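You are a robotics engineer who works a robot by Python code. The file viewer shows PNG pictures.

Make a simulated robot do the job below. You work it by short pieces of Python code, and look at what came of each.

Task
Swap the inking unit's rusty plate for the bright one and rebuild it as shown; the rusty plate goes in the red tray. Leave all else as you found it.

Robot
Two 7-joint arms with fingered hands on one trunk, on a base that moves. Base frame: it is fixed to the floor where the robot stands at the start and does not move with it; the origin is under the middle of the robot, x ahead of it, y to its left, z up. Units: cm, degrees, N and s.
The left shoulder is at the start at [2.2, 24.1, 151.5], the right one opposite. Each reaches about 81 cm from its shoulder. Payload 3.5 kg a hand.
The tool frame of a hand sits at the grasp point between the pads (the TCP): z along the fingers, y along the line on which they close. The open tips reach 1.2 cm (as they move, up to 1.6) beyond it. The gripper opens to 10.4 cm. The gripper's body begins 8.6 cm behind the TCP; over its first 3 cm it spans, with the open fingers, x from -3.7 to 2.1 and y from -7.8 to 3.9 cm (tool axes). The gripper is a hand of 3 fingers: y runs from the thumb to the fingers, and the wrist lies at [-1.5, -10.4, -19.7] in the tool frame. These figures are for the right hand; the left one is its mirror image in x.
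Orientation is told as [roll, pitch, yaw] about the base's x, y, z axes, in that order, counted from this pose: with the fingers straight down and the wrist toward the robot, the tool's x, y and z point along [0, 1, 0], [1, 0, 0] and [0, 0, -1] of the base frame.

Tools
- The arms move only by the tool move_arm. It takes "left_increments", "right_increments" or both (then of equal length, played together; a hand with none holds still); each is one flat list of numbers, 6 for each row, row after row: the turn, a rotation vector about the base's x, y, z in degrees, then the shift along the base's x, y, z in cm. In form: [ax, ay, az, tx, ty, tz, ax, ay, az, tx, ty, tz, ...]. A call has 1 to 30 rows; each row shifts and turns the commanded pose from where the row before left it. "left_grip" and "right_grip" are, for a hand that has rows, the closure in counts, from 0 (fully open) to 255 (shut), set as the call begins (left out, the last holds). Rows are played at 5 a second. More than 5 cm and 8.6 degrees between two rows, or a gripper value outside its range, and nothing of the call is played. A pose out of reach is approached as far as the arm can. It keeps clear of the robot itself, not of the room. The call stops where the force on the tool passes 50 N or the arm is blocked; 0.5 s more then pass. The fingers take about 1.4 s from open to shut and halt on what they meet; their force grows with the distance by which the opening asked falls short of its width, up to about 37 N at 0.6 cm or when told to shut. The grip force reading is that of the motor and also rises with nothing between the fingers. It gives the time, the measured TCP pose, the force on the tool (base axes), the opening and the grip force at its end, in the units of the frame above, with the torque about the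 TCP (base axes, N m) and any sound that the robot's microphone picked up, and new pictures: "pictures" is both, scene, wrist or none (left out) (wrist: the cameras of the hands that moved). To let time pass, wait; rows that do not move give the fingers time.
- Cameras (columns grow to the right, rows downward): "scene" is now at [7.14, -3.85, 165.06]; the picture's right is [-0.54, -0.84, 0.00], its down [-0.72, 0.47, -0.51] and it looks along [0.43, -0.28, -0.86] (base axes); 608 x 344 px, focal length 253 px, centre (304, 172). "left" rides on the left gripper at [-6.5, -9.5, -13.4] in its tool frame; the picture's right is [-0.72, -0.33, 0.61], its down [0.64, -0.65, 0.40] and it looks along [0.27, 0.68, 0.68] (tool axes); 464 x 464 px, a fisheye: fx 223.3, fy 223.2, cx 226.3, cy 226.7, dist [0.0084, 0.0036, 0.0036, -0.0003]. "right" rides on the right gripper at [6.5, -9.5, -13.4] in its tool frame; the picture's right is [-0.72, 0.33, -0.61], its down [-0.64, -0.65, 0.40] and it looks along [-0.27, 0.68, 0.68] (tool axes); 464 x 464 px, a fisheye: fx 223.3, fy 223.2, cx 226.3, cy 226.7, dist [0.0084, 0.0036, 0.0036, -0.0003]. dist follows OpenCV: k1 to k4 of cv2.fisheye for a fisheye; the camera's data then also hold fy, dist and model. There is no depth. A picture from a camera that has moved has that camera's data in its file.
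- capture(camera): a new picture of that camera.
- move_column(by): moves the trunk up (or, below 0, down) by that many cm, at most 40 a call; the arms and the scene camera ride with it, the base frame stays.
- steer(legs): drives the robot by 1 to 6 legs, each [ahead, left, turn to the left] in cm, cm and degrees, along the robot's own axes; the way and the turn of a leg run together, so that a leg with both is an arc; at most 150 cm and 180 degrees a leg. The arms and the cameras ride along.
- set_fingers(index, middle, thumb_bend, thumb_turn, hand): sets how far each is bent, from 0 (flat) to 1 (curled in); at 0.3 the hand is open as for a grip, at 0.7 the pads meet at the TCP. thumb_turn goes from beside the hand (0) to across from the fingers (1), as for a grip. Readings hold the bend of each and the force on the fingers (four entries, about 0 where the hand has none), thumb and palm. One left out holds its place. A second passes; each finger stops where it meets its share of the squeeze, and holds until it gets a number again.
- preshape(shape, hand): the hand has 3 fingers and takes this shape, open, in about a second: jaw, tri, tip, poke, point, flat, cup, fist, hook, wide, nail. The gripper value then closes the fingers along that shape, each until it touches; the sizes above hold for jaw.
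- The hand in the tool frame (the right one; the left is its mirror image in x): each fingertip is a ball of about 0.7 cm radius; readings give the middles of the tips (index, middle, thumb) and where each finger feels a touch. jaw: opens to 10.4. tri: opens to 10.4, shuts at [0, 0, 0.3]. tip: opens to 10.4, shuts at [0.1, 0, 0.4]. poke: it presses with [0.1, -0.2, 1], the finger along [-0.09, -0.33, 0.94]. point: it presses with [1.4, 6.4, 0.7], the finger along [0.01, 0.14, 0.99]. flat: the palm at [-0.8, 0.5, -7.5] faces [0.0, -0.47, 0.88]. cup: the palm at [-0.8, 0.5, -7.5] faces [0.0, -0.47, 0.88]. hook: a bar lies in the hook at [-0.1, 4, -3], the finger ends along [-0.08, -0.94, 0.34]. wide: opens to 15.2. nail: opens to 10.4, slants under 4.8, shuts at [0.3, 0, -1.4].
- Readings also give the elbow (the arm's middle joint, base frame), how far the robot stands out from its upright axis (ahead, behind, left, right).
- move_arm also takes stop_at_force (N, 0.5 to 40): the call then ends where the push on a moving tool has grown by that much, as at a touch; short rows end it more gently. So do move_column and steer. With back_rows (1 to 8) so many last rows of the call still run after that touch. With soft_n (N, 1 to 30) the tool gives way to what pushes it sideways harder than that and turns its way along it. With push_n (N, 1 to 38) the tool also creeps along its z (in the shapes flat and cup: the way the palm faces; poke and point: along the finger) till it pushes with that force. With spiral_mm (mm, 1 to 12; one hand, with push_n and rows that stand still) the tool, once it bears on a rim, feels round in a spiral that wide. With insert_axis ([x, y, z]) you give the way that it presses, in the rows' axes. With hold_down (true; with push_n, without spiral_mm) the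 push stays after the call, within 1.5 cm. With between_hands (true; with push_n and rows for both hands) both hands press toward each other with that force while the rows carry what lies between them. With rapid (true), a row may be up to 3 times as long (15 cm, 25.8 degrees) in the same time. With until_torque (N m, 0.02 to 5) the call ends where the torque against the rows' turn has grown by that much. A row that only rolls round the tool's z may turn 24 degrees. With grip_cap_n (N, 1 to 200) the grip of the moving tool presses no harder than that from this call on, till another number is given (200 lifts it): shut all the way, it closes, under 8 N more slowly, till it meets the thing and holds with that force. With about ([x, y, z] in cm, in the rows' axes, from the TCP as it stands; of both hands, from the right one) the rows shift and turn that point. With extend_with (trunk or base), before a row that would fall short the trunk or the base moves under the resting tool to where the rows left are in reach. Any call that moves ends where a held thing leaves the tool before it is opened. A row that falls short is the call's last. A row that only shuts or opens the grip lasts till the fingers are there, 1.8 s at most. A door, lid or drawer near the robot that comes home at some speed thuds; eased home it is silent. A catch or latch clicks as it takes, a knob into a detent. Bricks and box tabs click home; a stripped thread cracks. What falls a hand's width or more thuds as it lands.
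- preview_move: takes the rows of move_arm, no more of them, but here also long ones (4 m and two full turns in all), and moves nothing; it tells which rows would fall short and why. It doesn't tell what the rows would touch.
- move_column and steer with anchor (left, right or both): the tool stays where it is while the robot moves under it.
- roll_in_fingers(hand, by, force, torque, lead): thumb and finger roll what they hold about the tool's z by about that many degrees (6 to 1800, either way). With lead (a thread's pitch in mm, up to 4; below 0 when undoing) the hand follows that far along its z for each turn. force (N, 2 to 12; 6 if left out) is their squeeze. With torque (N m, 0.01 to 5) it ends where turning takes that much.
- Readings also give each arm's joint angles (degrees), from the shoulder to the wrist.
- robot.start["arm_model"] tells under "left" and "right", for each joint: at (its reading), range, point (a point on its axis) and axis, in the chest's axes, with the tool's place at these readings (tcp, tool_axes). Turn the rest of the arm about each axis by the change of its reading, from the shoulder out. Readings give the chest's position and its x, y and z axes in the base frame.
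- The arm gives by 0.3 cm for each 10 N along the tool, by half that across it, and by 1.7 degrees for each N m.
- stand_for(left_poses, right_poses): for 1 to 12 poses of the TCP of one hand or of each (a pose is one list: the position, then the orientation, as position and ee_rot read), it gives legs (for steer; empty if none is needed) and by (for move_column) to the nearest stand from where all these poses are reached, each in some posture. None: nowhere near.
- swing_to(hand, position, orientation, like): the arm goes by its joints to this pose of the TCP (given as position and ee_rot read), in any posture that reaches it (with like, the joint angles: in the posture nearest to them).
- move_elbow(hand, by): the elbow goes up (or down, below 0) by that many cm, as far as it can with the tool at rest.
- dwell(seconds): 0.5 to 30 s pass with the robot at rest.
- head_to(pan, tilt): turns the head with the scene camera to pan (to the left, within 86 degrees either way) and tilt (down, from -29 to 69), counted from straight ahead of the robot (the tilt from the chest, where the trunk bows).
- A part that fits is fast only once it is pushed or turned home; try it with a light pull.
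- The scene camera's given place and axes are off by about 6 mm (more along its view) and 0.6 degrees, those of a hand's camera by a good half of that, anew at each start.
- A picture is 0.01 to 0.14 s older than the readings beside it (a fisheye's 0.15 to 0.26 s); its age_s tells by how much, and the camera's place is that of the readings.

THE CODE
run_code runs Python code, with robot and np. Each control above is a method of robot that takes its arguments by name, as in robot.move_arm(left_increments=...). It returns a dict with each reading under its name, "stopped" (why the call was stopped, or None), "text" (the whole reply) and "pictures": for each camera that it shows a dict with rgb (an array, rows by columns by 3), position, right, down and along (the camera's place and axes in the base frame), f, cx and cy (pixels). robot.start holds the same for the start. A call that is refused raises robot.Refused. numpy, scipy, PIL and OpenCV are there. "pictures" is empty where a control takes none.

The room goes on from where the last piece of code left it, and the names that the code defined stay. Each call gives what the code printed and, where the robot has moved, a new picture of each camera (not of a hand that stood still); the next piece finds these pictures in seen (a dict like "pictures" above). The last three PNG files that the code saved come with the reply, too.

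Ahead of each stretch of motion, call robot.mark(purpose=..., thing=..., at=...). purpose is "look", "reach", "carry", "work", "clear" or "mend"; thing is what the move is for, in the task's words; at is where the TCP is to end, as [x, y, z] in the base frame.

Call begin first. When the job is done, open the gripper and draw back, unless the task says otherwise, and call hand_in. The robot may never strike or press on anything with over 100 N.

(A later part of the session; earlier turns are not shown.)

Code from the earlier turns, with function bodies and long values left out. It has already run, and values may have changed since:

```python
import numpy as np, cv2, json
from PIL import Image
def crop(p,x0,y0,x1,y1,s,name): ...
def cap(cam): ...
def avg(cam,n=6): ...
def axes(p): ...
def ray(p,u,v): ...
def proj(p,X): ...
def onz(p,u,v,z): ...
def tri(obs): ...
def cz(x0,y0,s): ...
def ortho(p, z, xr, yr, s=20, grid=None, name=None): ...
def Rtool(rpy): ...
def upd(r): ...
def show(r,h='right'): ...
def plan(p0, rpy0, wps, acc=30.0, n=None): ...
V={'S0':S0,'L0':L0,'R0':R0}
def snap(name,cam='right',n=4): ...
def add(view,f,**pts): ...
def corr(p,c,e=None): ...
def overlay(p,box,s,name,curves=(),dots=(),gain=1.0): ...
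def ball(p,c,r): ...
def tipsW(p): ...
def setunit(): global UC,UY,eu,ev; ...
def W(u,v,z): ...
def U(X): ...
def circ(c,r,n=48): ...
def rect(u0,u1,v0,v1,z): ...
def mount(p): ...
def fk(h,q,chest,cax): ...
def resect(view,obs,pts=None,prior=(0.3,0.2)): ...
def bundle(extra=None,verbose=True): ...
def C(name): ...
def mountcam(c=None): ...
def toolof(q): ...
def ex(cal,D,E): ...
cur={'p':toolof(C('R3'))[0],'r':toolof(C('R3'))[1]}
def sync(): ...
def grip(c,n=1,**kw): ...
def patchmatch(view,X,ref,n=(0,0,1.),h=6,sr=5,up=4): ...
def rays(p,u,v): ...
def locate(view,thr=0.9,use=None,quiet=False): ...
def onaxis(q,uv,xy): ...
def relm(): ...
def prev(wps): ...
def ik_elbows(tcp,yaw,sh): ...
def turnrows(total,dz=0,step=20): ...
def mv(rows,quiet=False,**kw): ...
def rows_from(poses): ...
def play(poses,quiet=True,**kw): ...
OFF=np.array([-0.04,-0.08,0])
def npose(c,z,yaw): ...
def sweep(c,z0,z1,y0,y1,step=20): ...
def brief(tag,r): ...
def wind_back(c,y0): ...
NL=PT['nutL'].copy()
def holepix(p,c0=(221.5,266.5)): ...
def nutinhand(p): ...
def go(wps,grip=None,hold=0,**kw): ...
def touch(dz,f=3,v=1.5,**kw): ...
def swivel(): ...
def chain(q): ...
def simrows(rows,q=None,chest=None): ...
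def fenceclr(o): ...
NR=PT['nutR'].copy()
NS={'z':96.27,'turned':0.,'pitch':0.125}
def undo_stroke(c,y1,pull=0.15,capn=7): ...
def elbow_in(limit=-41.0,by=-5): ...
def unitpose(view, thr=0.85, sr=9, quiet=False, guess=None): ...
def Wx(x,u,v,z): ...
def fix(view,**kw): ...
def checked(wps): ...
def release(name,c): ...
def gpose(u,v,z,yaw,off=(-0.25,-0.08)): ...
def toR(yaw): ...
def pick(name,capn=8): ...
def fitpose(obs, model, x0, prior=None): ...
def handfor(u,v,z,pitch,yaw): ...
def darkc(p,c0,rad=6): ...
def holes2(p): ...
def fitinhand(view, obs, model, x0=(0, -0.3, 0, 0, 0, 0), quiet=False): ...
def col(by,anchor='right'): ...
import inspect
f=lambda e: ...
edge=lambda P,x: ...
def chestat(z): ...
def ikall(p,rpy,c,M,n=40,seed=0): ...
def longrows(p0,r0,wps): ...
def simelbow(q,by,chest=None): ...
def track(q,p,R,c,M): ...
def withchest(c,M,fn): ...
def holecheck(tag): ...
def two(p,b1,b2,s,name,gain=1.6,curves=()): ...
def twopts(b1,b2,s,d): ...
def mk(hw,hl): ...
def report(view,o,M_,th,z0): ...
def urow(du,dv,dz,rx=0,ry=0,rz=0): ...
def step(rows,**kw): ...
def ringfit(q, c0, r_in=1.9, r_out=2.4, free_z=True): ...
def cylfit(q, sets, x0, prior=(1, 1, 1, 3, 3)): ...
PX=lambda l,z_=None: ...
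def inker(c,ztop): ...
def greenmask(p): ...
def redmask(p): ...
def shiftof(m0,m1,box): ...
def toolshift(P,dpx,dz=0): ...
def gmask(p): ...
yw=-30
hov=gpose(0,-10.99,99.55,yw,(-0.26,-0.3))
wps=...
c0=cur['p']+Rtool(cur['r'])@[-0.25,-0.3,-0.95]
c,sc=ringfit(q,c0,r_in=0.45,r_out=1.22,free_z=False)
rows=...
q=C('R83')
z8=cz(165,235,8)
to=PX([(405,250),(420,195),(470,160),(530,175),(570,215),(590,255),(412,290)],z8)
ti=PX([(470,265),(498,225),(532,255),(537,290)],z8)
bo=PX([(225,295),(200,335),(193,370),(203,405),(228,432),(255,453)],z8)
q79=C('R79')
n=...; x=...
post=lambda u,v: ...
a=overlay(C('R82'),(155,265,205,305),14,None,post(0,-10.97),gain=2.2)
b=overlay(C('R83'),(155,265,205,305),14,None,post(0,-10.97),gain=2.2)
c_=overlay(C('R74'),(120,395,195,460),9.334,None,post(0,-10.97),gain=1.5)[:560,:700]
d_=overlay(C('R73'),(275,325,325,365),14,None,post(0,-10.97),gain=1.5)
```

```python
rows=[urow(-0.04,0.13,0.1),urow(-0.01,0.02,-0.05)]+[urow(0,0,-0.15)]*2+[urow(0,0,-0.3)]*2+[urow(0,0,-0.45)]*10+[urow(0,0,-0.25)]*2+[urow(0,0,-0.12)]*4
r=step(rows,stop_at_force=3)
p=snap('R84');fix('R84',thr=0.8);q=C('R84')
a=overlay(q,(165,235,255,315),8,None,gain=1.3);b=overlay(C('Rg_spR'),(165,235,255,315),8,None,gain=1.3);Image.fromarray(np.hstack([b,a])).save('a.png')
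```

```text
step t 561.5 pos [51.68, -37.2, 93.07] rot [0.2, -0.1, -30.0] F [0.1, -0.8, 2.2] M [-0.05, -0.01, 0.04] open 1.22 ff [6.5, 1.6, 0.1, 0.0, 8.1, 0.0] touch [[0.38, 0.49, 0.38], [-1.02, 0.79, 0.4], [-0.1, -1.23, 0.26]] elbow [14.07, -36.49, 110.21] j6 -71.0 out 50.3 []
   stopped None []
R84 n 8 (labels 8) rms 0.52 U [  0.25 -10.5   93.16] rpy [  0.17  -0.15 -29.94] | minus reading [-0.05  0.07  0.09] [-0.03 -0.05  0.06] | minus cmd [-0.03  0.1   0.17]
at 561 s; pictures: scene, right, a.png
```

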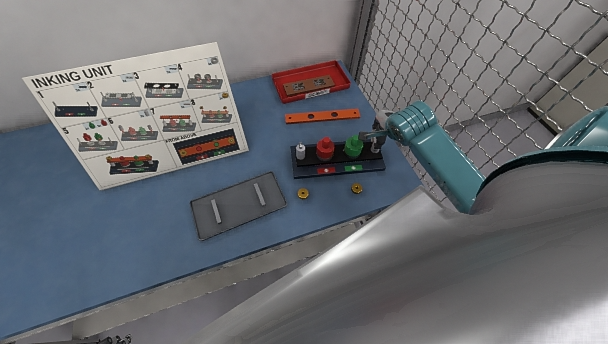

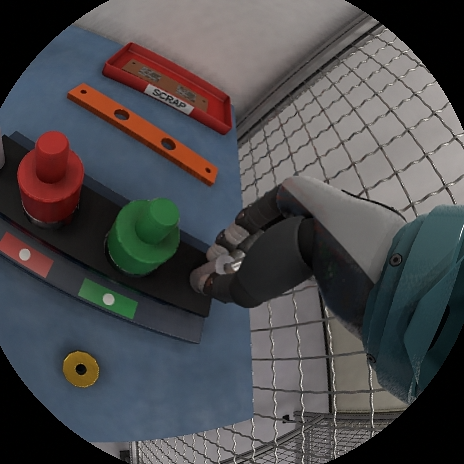

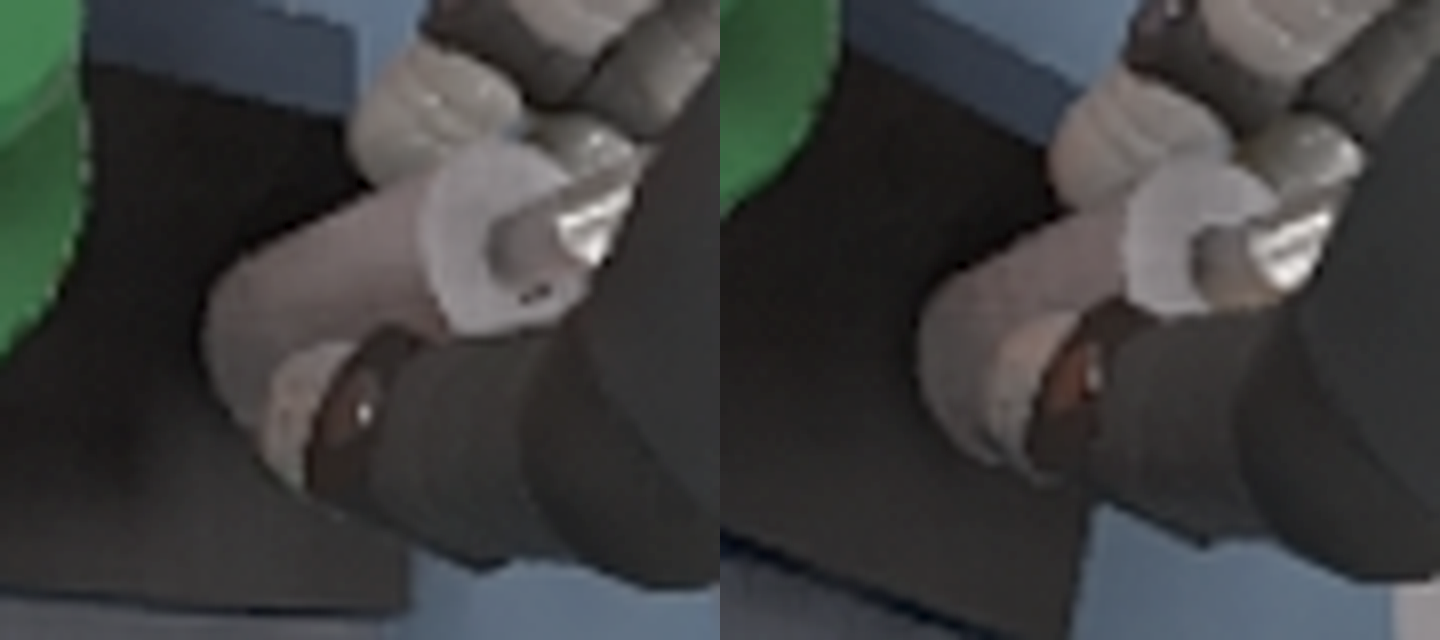

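```python
robot.mark(purpose='clear',thing='right spacer',at=[float(c) for c in cur['p']])
release('spR2',136)
tb=W(17.7,1.64,87.28)
robot.mark(purpose='reach',thing='bar',at=[float(c) for c in tb])
wps=[([*cur['p'][:2],98.6],None,12,1.2),(W(9,-5,97,),[0,0,-22],18,4),(W(17.7,1.64,91.5),[0,0,UY],14,1.5),(W(17.7,1.64,89.3),None,8,0)]
rows=plan(cur['p'],cur['r'],checked(wps))
r=go(wps,grip=116,hold=2)
p=snap('R85');q=C('R85')
two(q,(65,160,135,230),(245,300,315,370),10,'a.png',gain=1.2)
locate('R21',thr=0.8);two(C('R21'),(65,145,135,215),(260,295,330,365),10,'b.png',gain=1.2)
```

```text
released spR2 4.62 [0.1, -0.25, 0.68] []
fence clearance 9.2 every row is in reach
go(16 rows) t 566.3 pos [71.88, -30.23, 89.23] rot [-0.1, 0.3, -16.7] F [0.03, -0.15, -0.31] M [0.0, 0.0, 0.02] open 5.55 ff [0.0, 0.0, 0.1, 0.0, 0.0, 0.1] touch None elbow [33.86, -30.32, 112.42] j6 -54.2 out 47.0 []
   reading-cmd [ 0.1   0.15 -0.07] [-0.1   0.3  -0.39] U(reading) [17.75  1.81 89.23] stopped None []
R21 n 15 (labels 10) rms 0.38 U [ 0.07  0.1  97.67] rpy [ -0.     0.04 -16.21] | minus reading [-0.1  -0.07  0.07] [ 0.1   0.04 -0.01] | minus cmd [-17.35   3.47   8.37]
at 566 s; pictures: scene, right, a.png, b.png
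```

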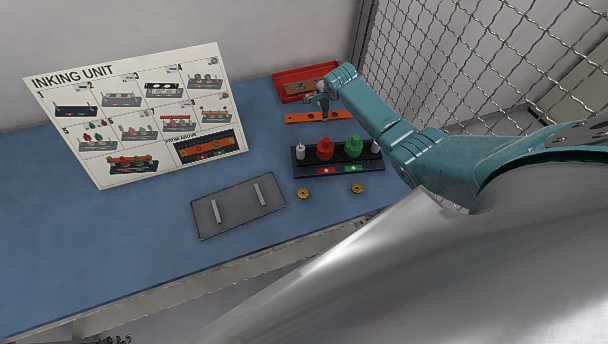

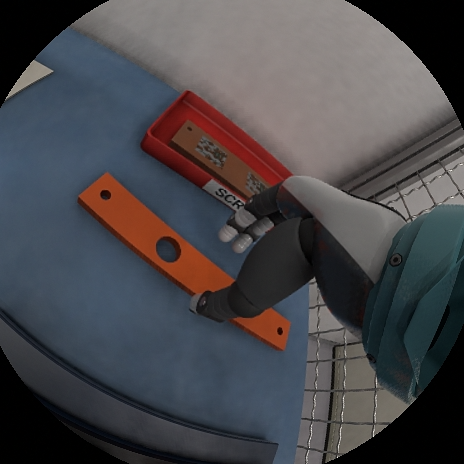

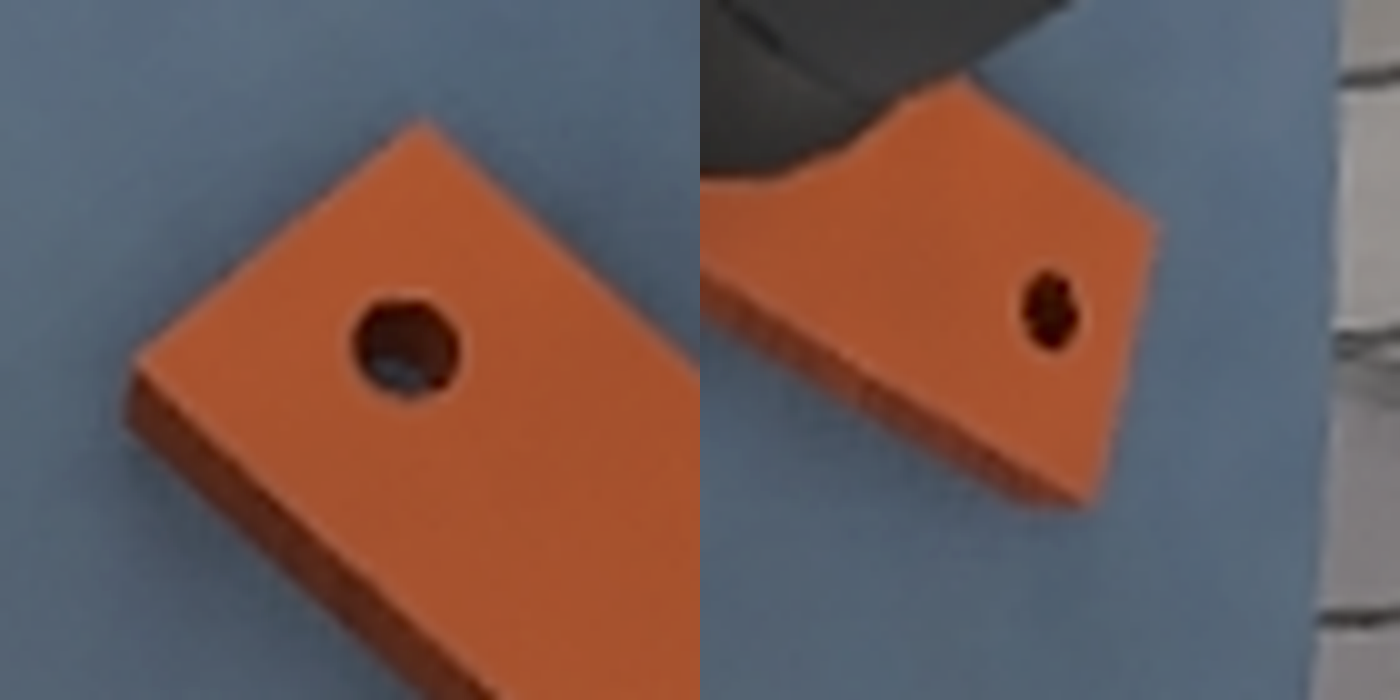

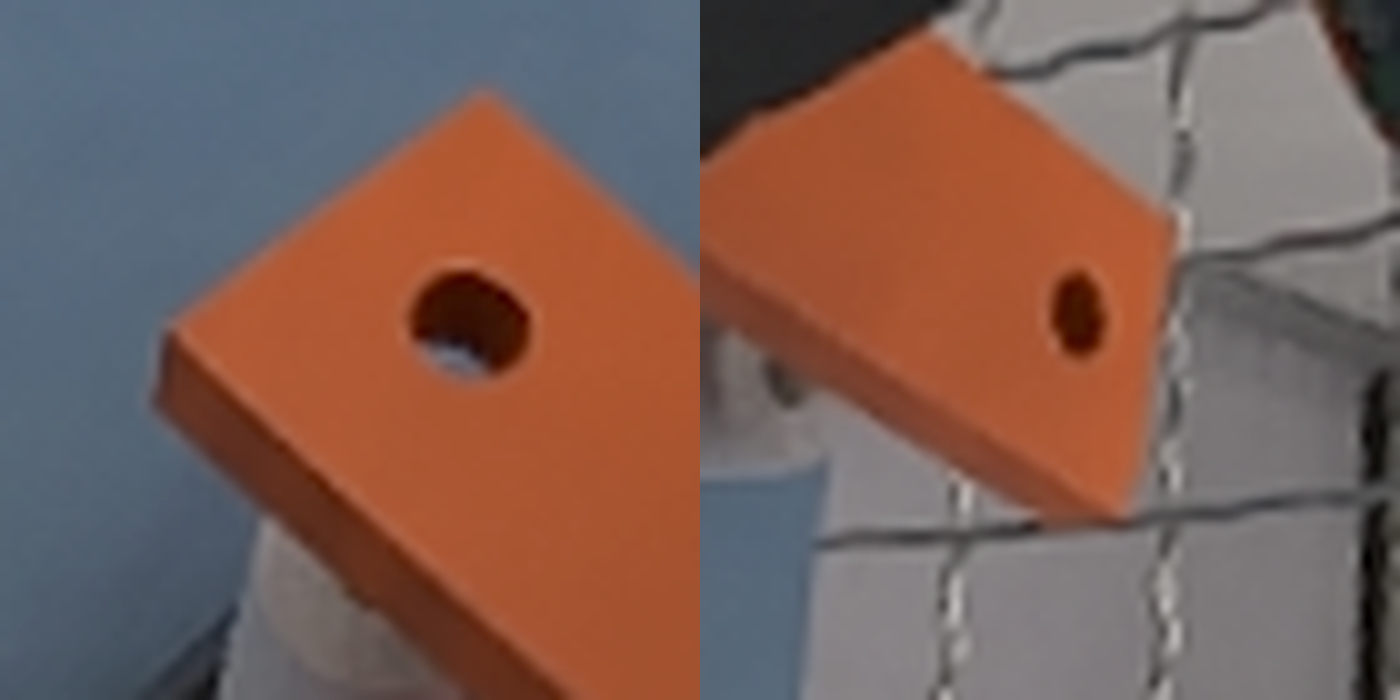

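```python
o85=twopts((65,160,135,230),(245,300,315,370),10,{'FL':(132,360),'BL':(425,113),'hL':(406,348),'BR':(1164,222),'FR':(1098,507),'hR':(1051,311)})
B1,B2=(65,145,135,215),(260,295,330,365)
o21=twopts(B1,B2,10,{'FL':(168,326),'BL':(487,85),'hL':(470,325),'BR':(1179,225),'FR':(1128,520),'hR':(1078,315)})
for hw in (1.75,1.8,1.85):
    print(hw);fitinhand('R85',o85,mk(hw,12.5));fitinhand('R21',o21,mk(hw,12.5))
MB=mk(1.8,12.5);report('R21',o21,MB,1.0,97.8)
```

```text
1.75
R85 x,y,top,roll(left up +),pitch,yaw [-0.22 -0.27 -2.18  0.37 -2.56  0.62] res [ 0.1 -0.1 -0.6  0.   0.3  0.   0.1  0.6 -0.3 -0.5  0.3 -0. ]
R21 x,y,top,roll(left up +),pitch,yaw [-0.13 -0.12  0.14  0.03 -1.29  0.87] res [ 0.  -0.  -0.3  0.   0.3 -0.1  0.1  0.3 -0.2 -0.2  0.1 -0. ]
1.8
R85 x,y,top,roll(left up +),pitch,yaw [-0.18 -0.24 -2.23 -0.06 -1.58  0.38] res [-0.1 -0.  -0.2  0.1  0.3 -0.1  0.   0.2 -0.2 -0.1  0.2 -0.1]
R21 x,y,top,roll(left up +),pitch,yaw [-0.09 -0.08  0.1  -0.3  -0.38  0.64] res [-0.2  0.   0.   0.2  0.2 -0.1  0.  -0.1 -0.1  0.2  0.  -0.1]
1.85
R85 x,y,top,roll(left up +),pitch,yaw [-0.14 -0.21 -2.28 -0.46 -0.59  0.15] res [-0.3  0.   0.1  0.2  0.2 -0.2 -0.  -0.1 -0.1  0.3  0.1 -0.2]
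R21 x,y,top,roll(left up +),pitch,yaw [-0.05 -0.05  0.06 -0.61  0.53  0.41] res [-0.5  0.   0.4  0.3  0.2 -0.2 -0.1 -0.5  0.1  0.6 -0.  -0.2]
pose [-0.01  0.01 97.77 -0.3  -0.34  0.74] sd [0.03 0.05 0.05 0.38 0.66 0.26] res px [-0.2  0.   0.   0.2  0.2 -0.1  0.  -0.1 -0.1  0.2  0.  -0.1]
   hL top [-0.15 10.98 97.71] bottom [-0.15 10.98 96.71]
   hR top [  0.13 -10.96  97.83] bottom [  0.14 -10.96  96.83]
at 566 s; pictures: none, as the robot has not moved
```

```python
rows=[urow(-0.08,0.0,-0.4,0,-0.2,0.3),urow(0,0,-0.5),urow(0,0,-0.45),urow(0,0,-0.35),urow(0,0,-0.22),urow(0,0,-0.15)]
r=step(rows,stop_at_force=3)
r=pick('bar2',14)
p=V['Rg_bar2'];two(C('Rg_bar2'),B1,B2,10,'a.png',gain=1.2)
```

```text
step t 568.5 pos [71.84, -30.28, 87.27] rot [-0.2, -0.2, -16.1] F [0.7, 0.2, -1.2] M [-0.02, 0.01, -0.01] open 5.63 ff [0.0, 0.1, 0.1, 0.0, 0.0, 0.1] touch None elbow [33.81, -29.75, 112.58] j6 -49.3 out 46.9 []
   stopped stopped in row 6 (right hand): the force on the tool changed by as much as was asked; the commanded pose now lies on the row's line, as far along as the tool got [('stopped in row 6 (right hand)', "the force on the tool changed by as much as was asked; the commanded pose now lies on the row's line, as far along as the tool got")]
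grip bar2 t 570.3 pos [71.69, -30.31, 87.33] rot [-0.2, -0.3, -16.1] F [-0.26, 0.13, 0.82] M [-0.04, 0.01, 0.01] open 3.0 ff [7.5, 4.8, 0.1, 0.0, 13.2, 0.0] touch [[0.58, 1.62, 0.41], [-1.09, 1.61, 0.38], [-0.03, -1.96, 0.29]] elbow [33.6, -29.6, 112.65] j6 -49.5 out 46.5 []
   tips [[0.54, 2.11, 0.43], [-1.07, 2.13, 0.39], [-0.04, -2.48, 0.31]]
at 570 s; pictures: scene, right, a.png
```

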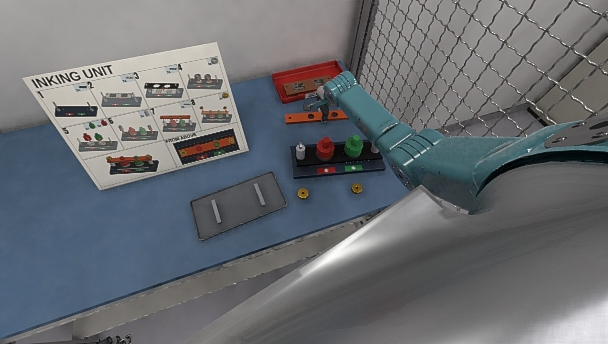

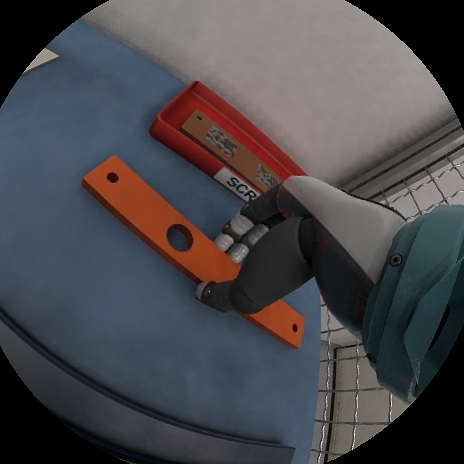

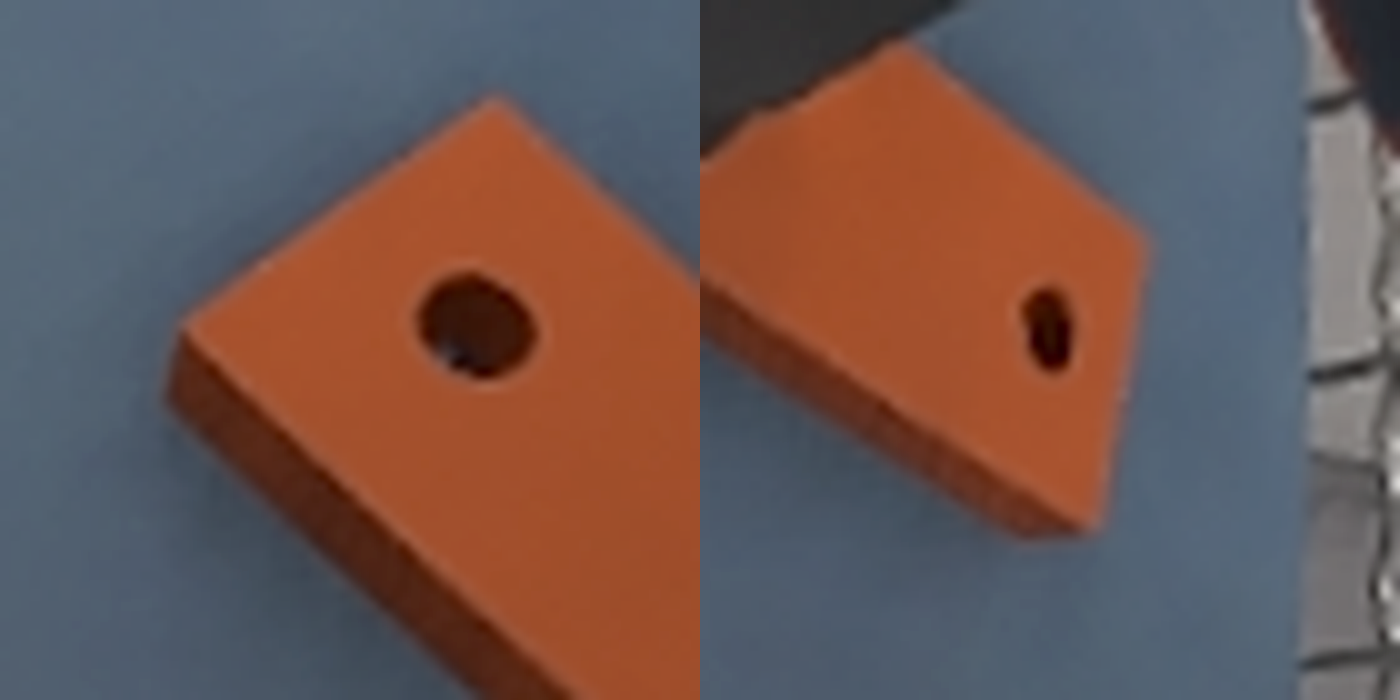

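```python
oG=twopts(B1,B2,10,{'FL':(182,323),'BL':(497,91),'hL':(477,325),'BR':(1155,238),'FR':(1103,531),'hR':(1049,329)})
xh=fitinhand('Rg_bar2',oG,MB)
assert xh[2]>-0.22
hov=gpose(-0.03,-0.03,98.0,UY,(xh[0],xh[1]))
robot.mark(purpose='carry',thing='bar',at=[float(hov[0]),float(hov[1]),95.0])
sync();cur['r']=np.array([-0.2,-0.25,-16.1])
wps=[([*cur['p'][:2],98.7],None,12,4),(W(3,0.45,98.7),[0,0,UY-xh[5]],14,1.2),(hov,None,7,0)]
r=go(checked(wps),hold=2)
p=snap('R86');fix('R86',thr=0.85)
two(C('R86'),B1,B2,10,'a.png',gain=1.2)
```

```text
Rg_bar2 x,y,top,roll(left up +),pitch,yaw [-0.06 -0.03 -0.17 -0.16  0.04 -0.19] res [-0.3 -0.1  0.   0.2  0.3 -0.  -0.   0.  -0.3  0.2  0.3 -0.3]
fence clearance 11.5 every row is in reach
go(16 rows) t 573.8 pos [54.32, -26.89, 97.99] rot [0.0, -0.1, -16.3] F [-0.02, -0.01, -2.4] M [0.0, 0.0, -0.03] open 2.89 ff [7.7, 5.0, 0.0, 0.0, 12.8, 0.1] touch [[0.69, 1.67, 0.42], [-1.15, 1.74, 0.42], [0.03, -1.9, 0.33]] elbow [18.91, -35.03, 109.78] j6 -82.6 out 44.2 []
   reading-cmd [-0.03  0.06 -0.01] [ 0.   -0.1  -0.18] U(reading) [-0.04  0.08 97.99] stopped None []
R86 n 15 (labels 10) rms 0.39 U [-0.04 -0.04 97.9 ] rpy [ -0.09   0.09 -16.13] | minus reading [-0.03 -0.12 -0.09] [-0.09  0.19  0.17] | minus cmd [-0.06 -0.05 -0.1 ]
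at 574 s; pictures: scene, right, a.png
```

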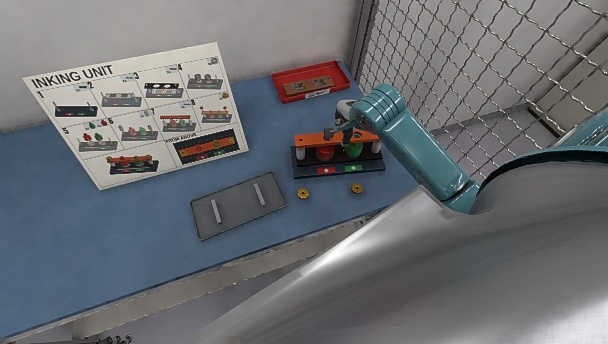

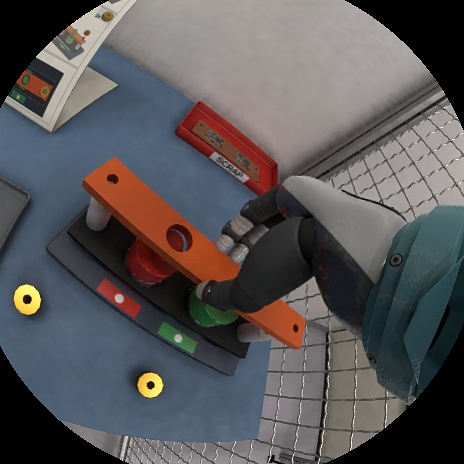

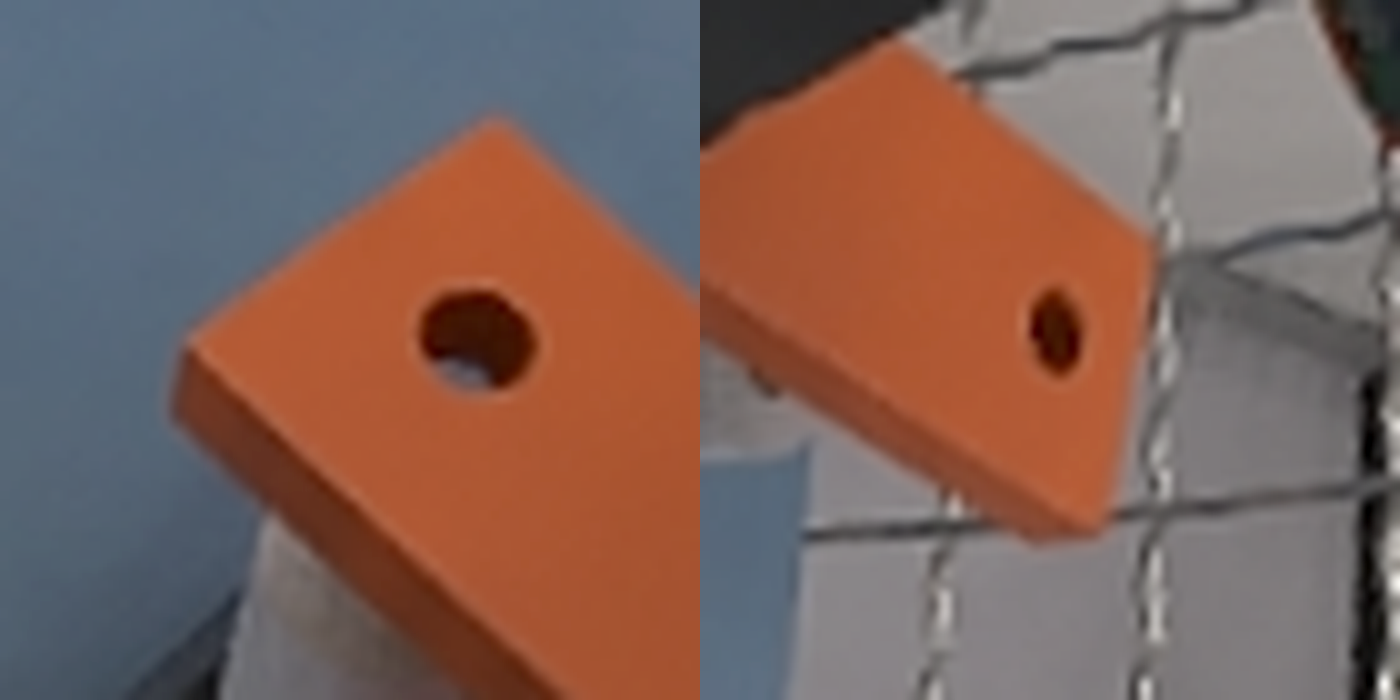

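```python
o86=twopts(B1,B2,10,{'FL':(186,342),'BL':(499,111),'hL':(478,340),'BR':(1162,243),'FR':(1108,536),'hR':(1056,333)})
xh=fitinhand('R86',o86,MB);x,b=report('R86',o86,MB,1.0,97.7)
xf,_=fitpose([(C('R86'),k,uv) for k,uv in o86.items()],MB,[0,0,97.7,0,0,0],prior=[1,1,1,2,0.5,2])
```

```text
R86 x,y,top,roll(left up +),pitch,yaw [-0.09 -0.02 -0.26 -0.98 -0.27 -0.5 ] res [-0.2 -0.2 -0.   0.1  0.3  0.1  0.  -0.  -0.2  0.2  0.2 -0.3]
pose [-0.06 -0.13 97.64 -1.07 -0.18 -0.32] sd [0.03 0.05 0.05 0.4  0.66 0.27] res px [-0.2 -0.2 -0.   0.1  0.3  0.1  0.  -0.  -0.2  0.2  0.2 -0.3]
   hL top [-0.   10.84 97.43] bottom [ 0.   10.82 96.43]
   hR top [ -0.12 -11.09  97.84] bottom [ -0.12 -11.11  96.84]
pose [-0.07 -0.13 97.64 -1.   -0.05 -0.28] sd [0.03 0.05 0.04 0.37 0.4  0.25] res px [-0.3 -0.2 -0.   0.1  0.3  0.1 -0.  -0.  -0.2  0.2  0.2 -0.3]
at 574 s; pictures: none, as the robot has not moved
```

```python
rows=[urow(0.03,0.10,-0.05,0.9,0,0.25)]+[urow(0,0,-0.17)]*5+[urow(0,0,-0.3)]*5+[urow(0,0,-0.15)]*3
r=step(rows,stop_at_force=3.5)
p=snap('R87');fix('R87',thr=0.85)
two(C('R87'),B1,B2,10,'a.png',gain=1.2)
```

```text
step t 576.9 pos [54.43, -26.85, 95.11] rot [1.0, -0.1, -16.0] F [0.0, -0.6, 0.6] M [-0.01, -0.02, 0.02] open 2.89 ff [8.0, 5.0, 0.0, 0.0, 13.2, 0.0] touch [[0.64, 1.72, 0.44], [-1.17, 1.75, 0.42], [0.0, -1.9, 0.22]] elbow [17.91, -34.64, 109.35] j6 -76.0 out 43.4 []
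   stopped None []
R87 n 14 (labels 10) rms 0.51 U [ 0.01  0.07 95.12] rpy [  0.97   0.03 -16.08] | minus reading [-0.07 -0.07  0.01] [-0.03  0.13 -0.08] | minus cmd [ 0.02 -0.    0.07]
at 577 s; pictures: scene, right, a.png
```

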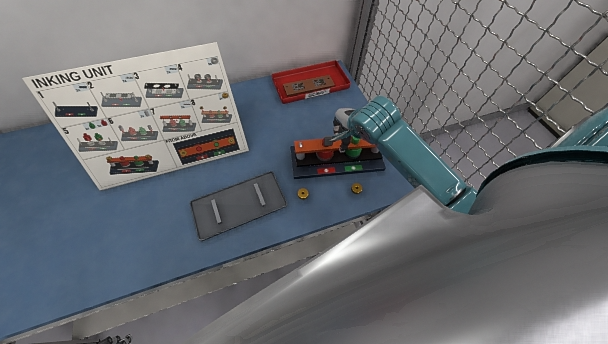

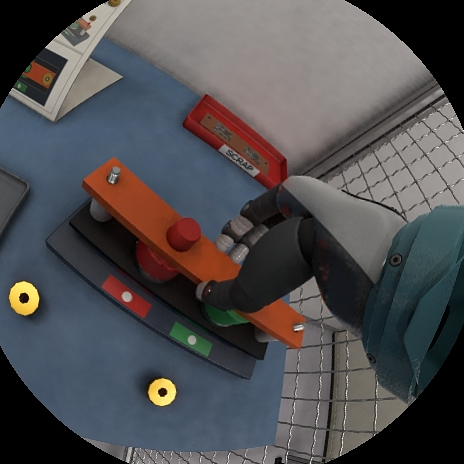

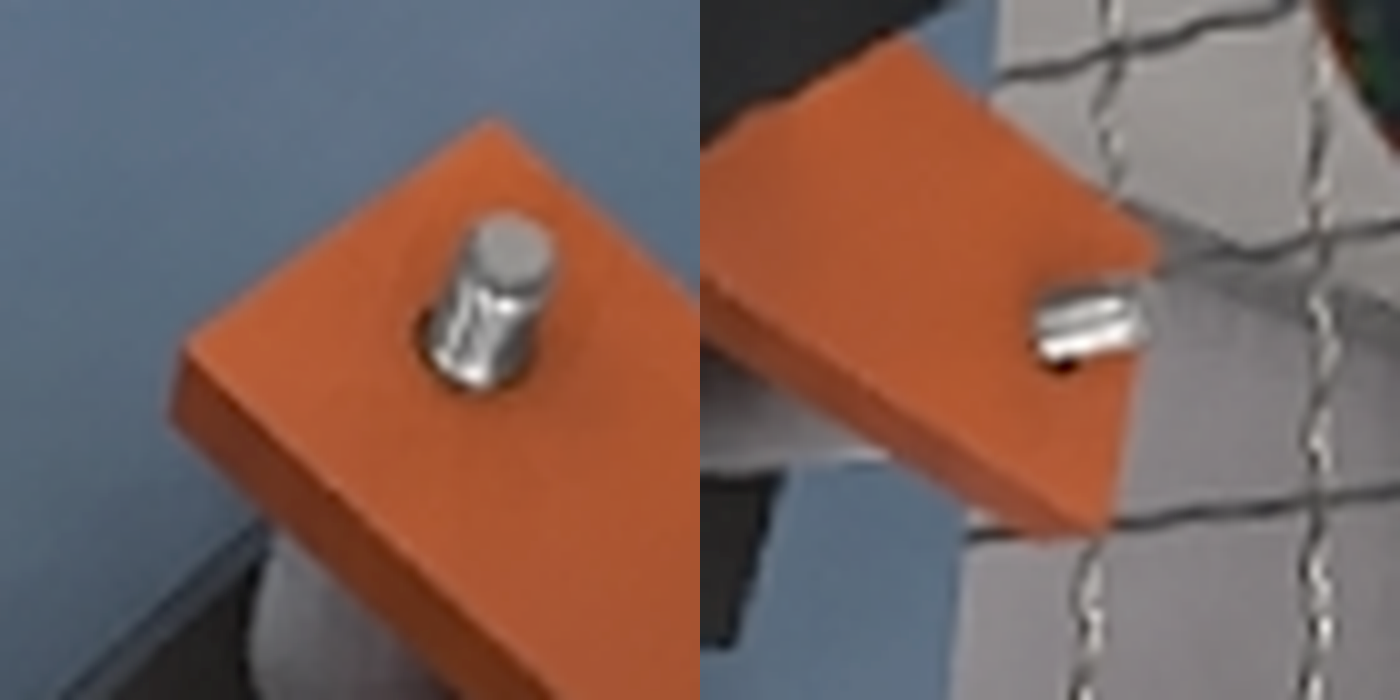

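```python
robot.mark(purpose='clear',thing='bar',at=[float(c) for c in cur['p']])
release('bar2',124)
p=snap('R88');fix('R88',thr=0.85)
o88=None
two(C('R88'),B1,B2,10,'a.png',gain=1.2)
print(NS,NL,NR,U(np.r_[NL[:2],0]),U(np.r_[NR[:2],0]))
for k in ('R3','R4','R5','R6','R7','R8','R9','R10','R11','R12','R13','R14','R15','R16','R17','R18','R19'): print(k,V[k]['tcp'],V[k]['rpy'],V[k]['tips'].tolist())
Image.fromarray(np.vstack([np.hstack([overlay(C(k),(170,225,260,315),4,None,gain=1.2) for k in ks]) for ks in (('R4','R5','R10','R11'),('R12','R14','R16','R17'))])).save('b.png')
```

```text
released bar2 5.22 [0.24, 0.07, 0.5] []
R88 n 14 (labels 10) rms 0.52 U [ 0.01  0.08 94.96] rpy [  0.96   0.02 -16.07] | minus reading [-0.05 -0.03 -0.05] [0.06 0.02 0.03] | minus cmd [ 0.01  0.01 -0.16]
{'z': np.float64(96.64916666666667), 'turned': np.float64(1575.0), 'pitch': 0.1} [ 57.42 -16.45  96.44] [ 51.26 -37.51  96.43] [ 0.   10.97  0.  ] [  0.   -10.97   0.  ]
R3 [ 57.49 -16.53  98.95] [ -0.3   0.3 -16. ] [[-0.01, 3.2, 0.39], [-0.87, -0.36, -4.87], [-0.07, -3.28, 0.23]]
R4 [ 57.48 -16.39  96.31] [  0.2  -0.2 -16.1] [[0.0, 2.78, 0.32], [-0.93, -0.51, -4.8], [-0.04, -3.0, 0.27]]
R5 [ 57.48 -16.37  96.33] [  0.3  -0.2 -16.1] [[-0.09, 1.9, 0.37], [-0.89, -0.4, -5.42], [0.03, -2.2, 0.31]]
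R6 [ 57.37 -16.36  96.86] [ -0.2   0.  163.7] [[-0.09, 2.43, 0.41], [-0.96, -0.37, -4.7], [0.02, -2.51, 0.32]]
R7 [ 57.45 -16.4   96.75] [  -1.2   -0.1 -155.5] [[0.0, 2.11, 0.42], [-0.76, -0.2, -5.87], [-0.09, -2.17, 0.26]]
R8 [ 57.48 -16.41  96.67] [ -1.2  -0.3 -59.8] [[-0.05, 2.64, 0.46], [-0.87, -0.44, -4.72], [0.03, -2.69, 0.27]]
R9 [ 57.37 -16.47  96.66] [ -0.1   0.1 140. ] [[0.02, 1.97, 0.39], [-0.93, -0.25, -5.87], [-0.01, -2.02, 0.28]]
R10 [ 57.45 -16.46  97.45] [ -0.1   0.2 140.2] [[0.03, 1.82, 0.42], [-0.91, -0.34, -5.84], [-0.12, -2.07, 0.39]]
R11 [ 47.59 -12.88  87.34] [ -0.1   0.2 -16.2] [[0.01, 1.69, 0.37], [-0.91, -0.34, -5.84], [-0.09, -2.1, 0.29]]
R12 [ 47.6  -12.89  87.32] [ -0.1   0.2 -16.2] [[0.01, 2.72, 0.43], [-0.97, -0.36, -4.92], [0.07, -2.95, 0.27]]
R13 [ 51.39 -37.67  98.32] [   0.1    0.  -125.2] [[0.01, 2.72, 0.43], [-0.91, -0.38, -4.67], [-0.01, -3.04, 0.33]]
R14 [ 51.38 -37.52  96.94] [ -0.1  -0.3 -19.5] [[0.02, 1.66, 0.39], [-0.95, -0.2, -5.79], [0.12, -2.17, 0.25]]
R15 [ 51.35 -37.67  97.31] [ -0.1  -0.1 -19.7] [[0.02, 1.66, 0.39], [-0.95, -0.2, -5.79], [-0.07, -2.12, 0.34]]
R16 [ 51.24 -37.58  96.76] [   0.    -0.1 -125.4] [[0.03, 2.7, 0.36], [-0.95, -0.4, -4.78], [0.0, -2.66, 0.31]]
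R17 [ 43.38 -27.54  87.33] [ -0.1   0.  -16.7] [[-0.01, 1.58, 0.4], [-0.8, -0.31, -5.63], [-0.04, -2.16, 0.22]]
R18 [ 43.37 -27.57  87.29] [ -0.1   0.  -16.7] [[0.02, 2.92, 0.45], [-0.75, -0.34, -4.81], [0.06, -2.87, 0.28]]
R19 [ 54.24 -27.15  99.22] [ -0.1   0.  -16.2] [[0.55, 5.78, 0.28], [-1.05, 5.92, 0.33], [-0.04, -5.9, 0.19]]
at 578 s; pictures: scene, right, a.png, b.png
```

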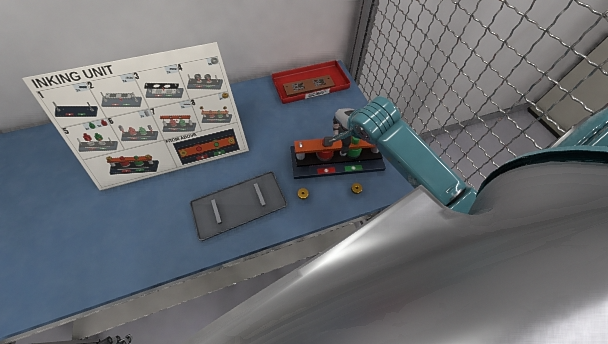

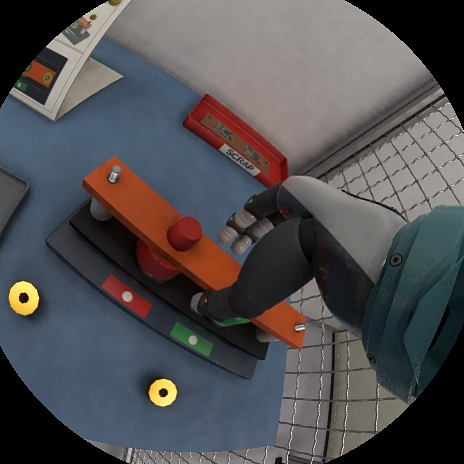

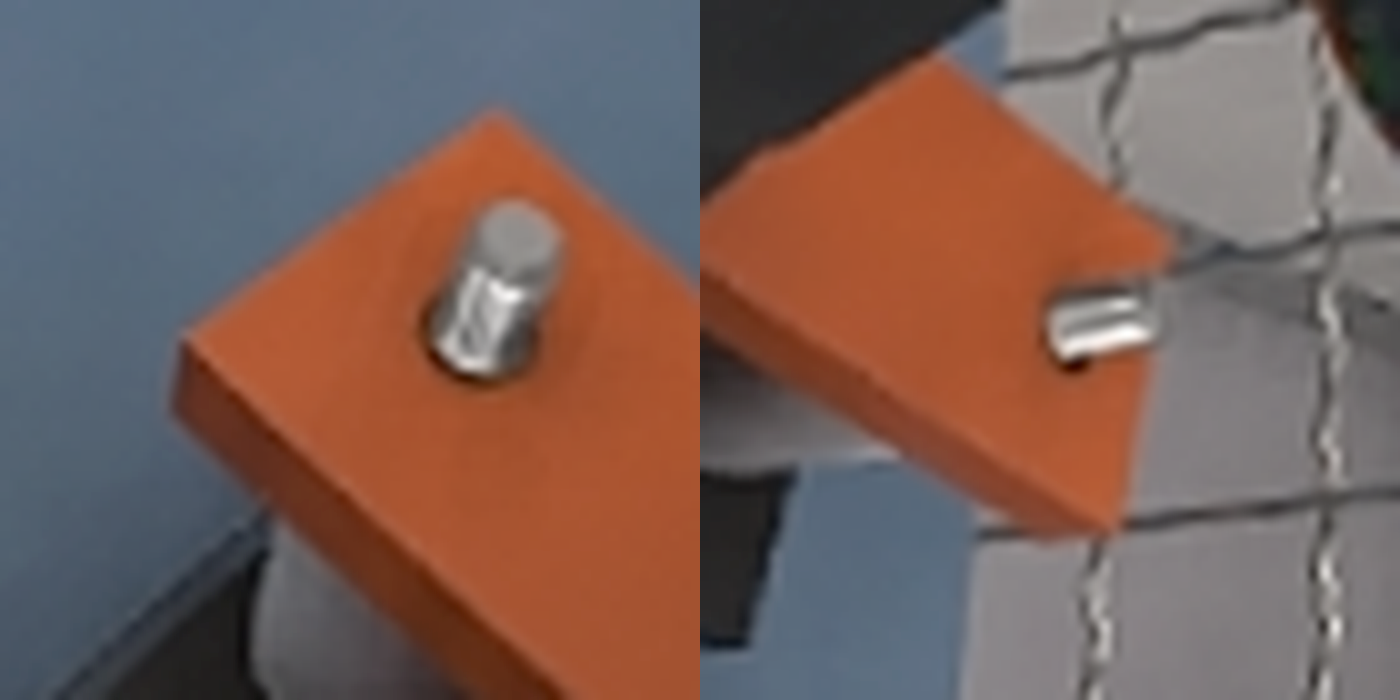

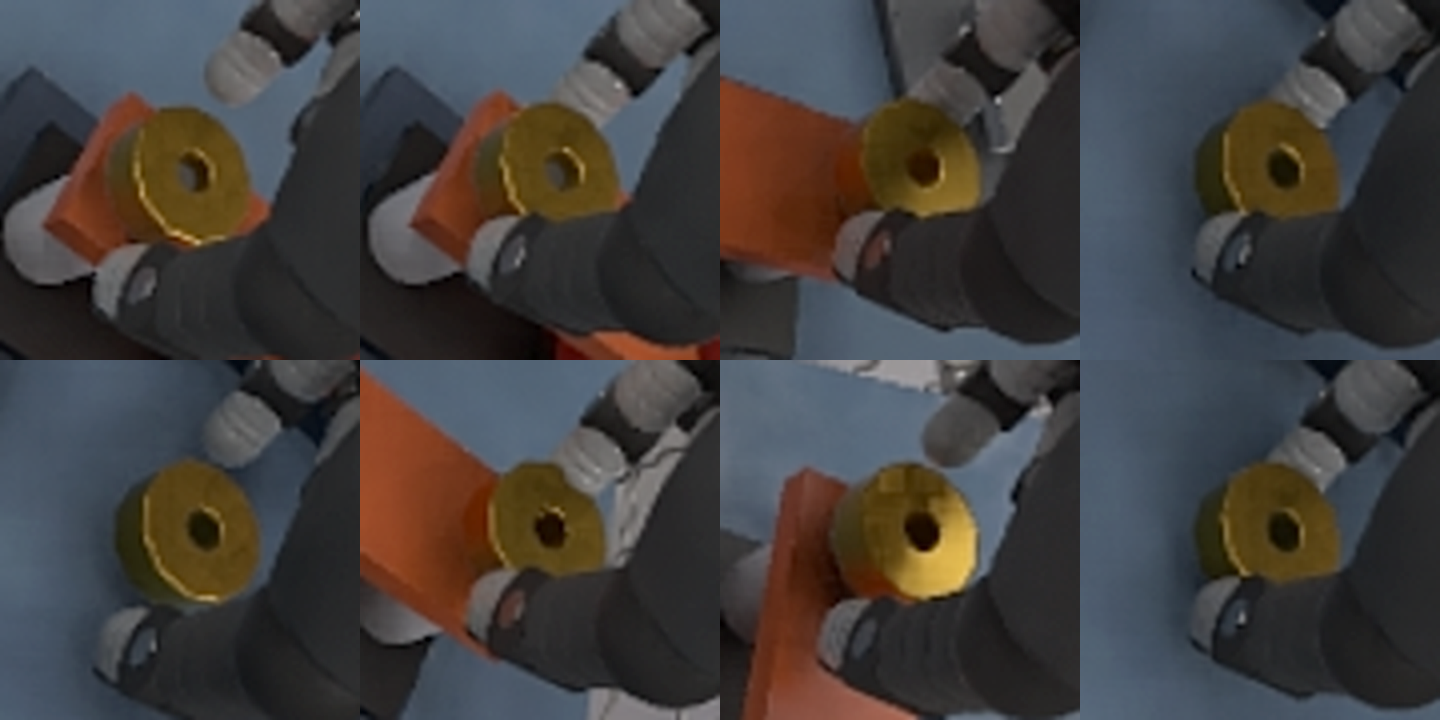

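```python
o88=twopts(B1,B2,10,{'FL':(186,334),'BL':(503,103),'BR':(1176,238),'FR':(1123,532)})
xb_,_=fitpose([(C('R88'),k,uv) for k,uv in o88.items()],MB,[0,0,94.9,0,0,0],prior=[.1,.1,1,1,.5,.5])
NB={}
for n,c0 in (('L',W(-10.5,11.55,87.6)),('R',W(-10.45,-3.7,87.6))):
    obs=[]
    for k in ('R64','R67','R70','R73','R79','R80','R84','R86','R88'):
        q=C(k);uv=proj(q,c0)
        if uv.min()<18 or np.hypot(uv[0]-226,uv[1]-227)>245 or (k,n) in (('R80','R'),): continue
        c=darkc(q,uv,7);obs.append((q,c))
    X,res=tri(obs);print(n,X,U(X),np.abs(res).max());NB[n]=X
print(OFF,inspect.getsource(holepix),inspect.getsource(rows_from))
yw=40;g=npose(NB['L'],87.33,yw)[0]
robot.mark(purpose='reach',thing='left nut',at=[float(c) for c in g])
wps=[([*cur['p'][:2],98.5],None,10,1.2),(W(-6,6.5,97),[0,0,12],18,3),([*g[:2],91.5],[0,0,yw],14,0)]
r=go(checked(wps))
r=upd(robot.preshape(shape='tip',hand='right'));brief('tip',r)
p=snap('R89');locate('R89',thr=0.8);q=C('R89')
overlay(q,(150,230,260,330),7,'a.png',[circ(NB['L'],1.5),circ(NB['L'],0.42)],gain=1.2)
```

```text
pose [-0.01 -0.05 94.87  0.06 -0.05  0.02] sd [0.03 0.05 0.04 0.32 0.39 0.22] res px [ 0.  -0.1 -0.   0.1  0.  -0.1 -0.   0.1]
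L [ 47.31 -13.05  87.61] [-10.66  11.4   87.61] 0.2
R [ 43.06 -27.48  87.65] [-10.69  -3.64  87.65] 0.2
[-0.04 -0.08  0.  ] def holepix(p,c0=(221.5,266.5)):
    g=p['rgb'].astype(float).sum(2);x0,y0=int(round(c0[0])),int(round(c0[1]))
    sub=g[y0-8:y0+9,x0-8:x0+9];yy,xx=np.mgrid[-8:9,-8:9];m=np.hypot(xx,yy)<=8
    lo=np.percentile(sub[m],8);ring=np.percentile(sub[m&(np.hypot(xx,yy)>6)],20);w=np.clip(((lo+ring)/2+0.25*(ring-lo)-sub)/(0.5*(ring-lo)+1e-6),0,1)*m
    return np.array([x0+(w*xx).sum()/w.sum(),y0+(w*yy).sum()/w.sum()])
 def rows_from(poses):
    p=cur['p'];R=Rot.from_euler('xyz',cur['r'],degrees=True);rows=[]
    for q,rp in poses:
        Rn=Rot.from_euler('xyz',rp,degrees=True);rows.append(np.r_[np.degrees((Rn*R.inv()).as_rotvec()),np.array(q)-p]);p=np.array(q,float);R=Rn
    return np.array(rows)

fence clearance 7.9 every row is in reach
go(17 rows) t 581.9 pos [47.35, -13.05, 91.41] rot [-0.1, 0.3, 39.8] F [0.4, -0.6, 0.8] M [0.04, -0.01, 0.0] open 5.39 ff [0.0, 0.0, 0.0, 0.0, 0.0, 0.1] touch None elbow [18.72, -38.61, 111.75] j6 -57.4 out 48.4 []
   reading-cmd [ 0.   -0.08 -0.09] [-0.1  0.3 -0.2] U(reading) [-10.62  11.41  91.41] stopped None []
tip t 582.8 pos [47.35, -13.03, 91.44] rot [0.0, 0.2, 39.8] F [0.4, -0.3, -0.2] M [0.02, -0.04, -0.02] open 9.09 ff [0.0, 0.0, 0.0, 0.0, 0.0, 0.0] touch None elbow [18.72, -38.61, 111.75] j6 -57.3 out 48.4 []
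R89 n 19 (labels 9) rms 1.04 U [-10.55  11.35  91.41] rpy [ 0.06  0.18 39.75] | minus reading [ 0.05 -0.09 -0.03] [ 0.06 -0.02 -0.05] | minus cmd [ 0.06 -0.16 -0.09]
at 586 s; pictures: scene, right, a.png
```

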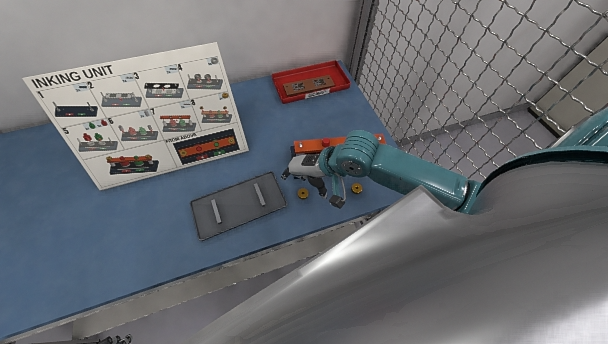

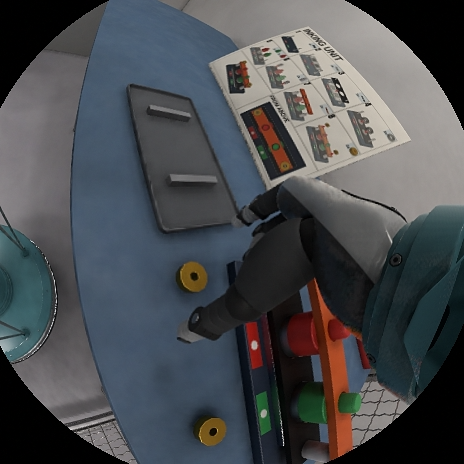

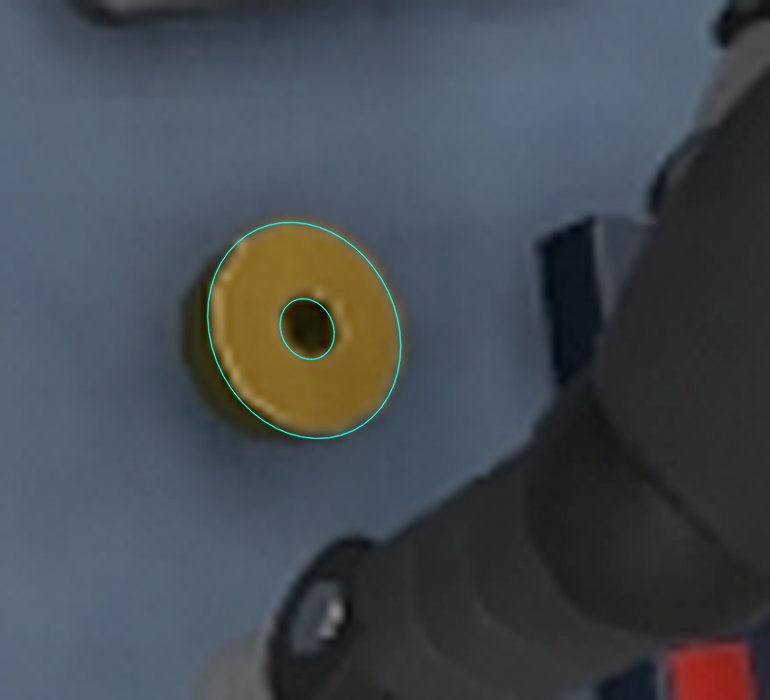

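```python
fix('R89',thr=0.8,quiet=True)
c=darkc(q,proj(q,NB['L']),6);cn=onz(q,*c,87.61);print(cn-NB['L'])
g=npose((cn+NB['L'])/2,87.36,40)[0]
r=go([([*g[:2],89.5],[0,0,40],5,0),(g,None,3,0)],grip=158,stop_at_force=3)
r=pick('nutL2',7)
p=V['Rg_nutL2'];m=dict(mountcam(),rgb=p['rgb']);uv=holepix(p);print(uv,holepix(V['R11']),onz(m,*uv,-0.27))
Image.fromarray(np.hstack([overlay(C(k),(180,230,260,310),8,None,gain=1.2) for k in ('R11','Rg_nutL2')])).save('a.png')
```

```text
[0.06 0.03 0.  ]
go(6 rows) t 590.7 pos [47.34, -12.76, 87.66] rot [0.0, 0.2, 40.3] F [1.0, -0.6, 0.3] M [0.01, -0.01, 0.03] open 3.99 ff [0.1, 0.1, 0.0, 0.0, 0.1, 0.1] touch None elbow [18.29, -37.63, 110.95] j6 -50.7 out 47.5 []
   reading-cmd [-0.04  0.19  0.3 ] [0.  0.2 0.3] U(reading) [-10.71  11.68  87.66] stopped None []
grip nutL2 t 591.8 pos [47.34, -12.79, 87.65] rot [0.0, 0.2, 40.3] F [-0.21, 0.29, 0.04] M [-0.04, 0.02, 0.01] open 2.81 ff [5.4, 0.1, 0.1, 0.0, 5.8, 0.1] touch [[-0.09, 1.59, 0.42], None, [-0.06, -1.49, 0.3]] elbow [18.16, -37.66, 111.32] j6 -50.7 out 47.5 []
   tips [[-0.01, 1.88, 0.34], [-0.88, -0.48, -4.97], [-0.01, -2.04, 0.32]]
[219.47 266.47] [220.42 267.1 ] [ 0.01 -0.12 -0.27]
at 592 s; pictures: scene, right, a.png
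```

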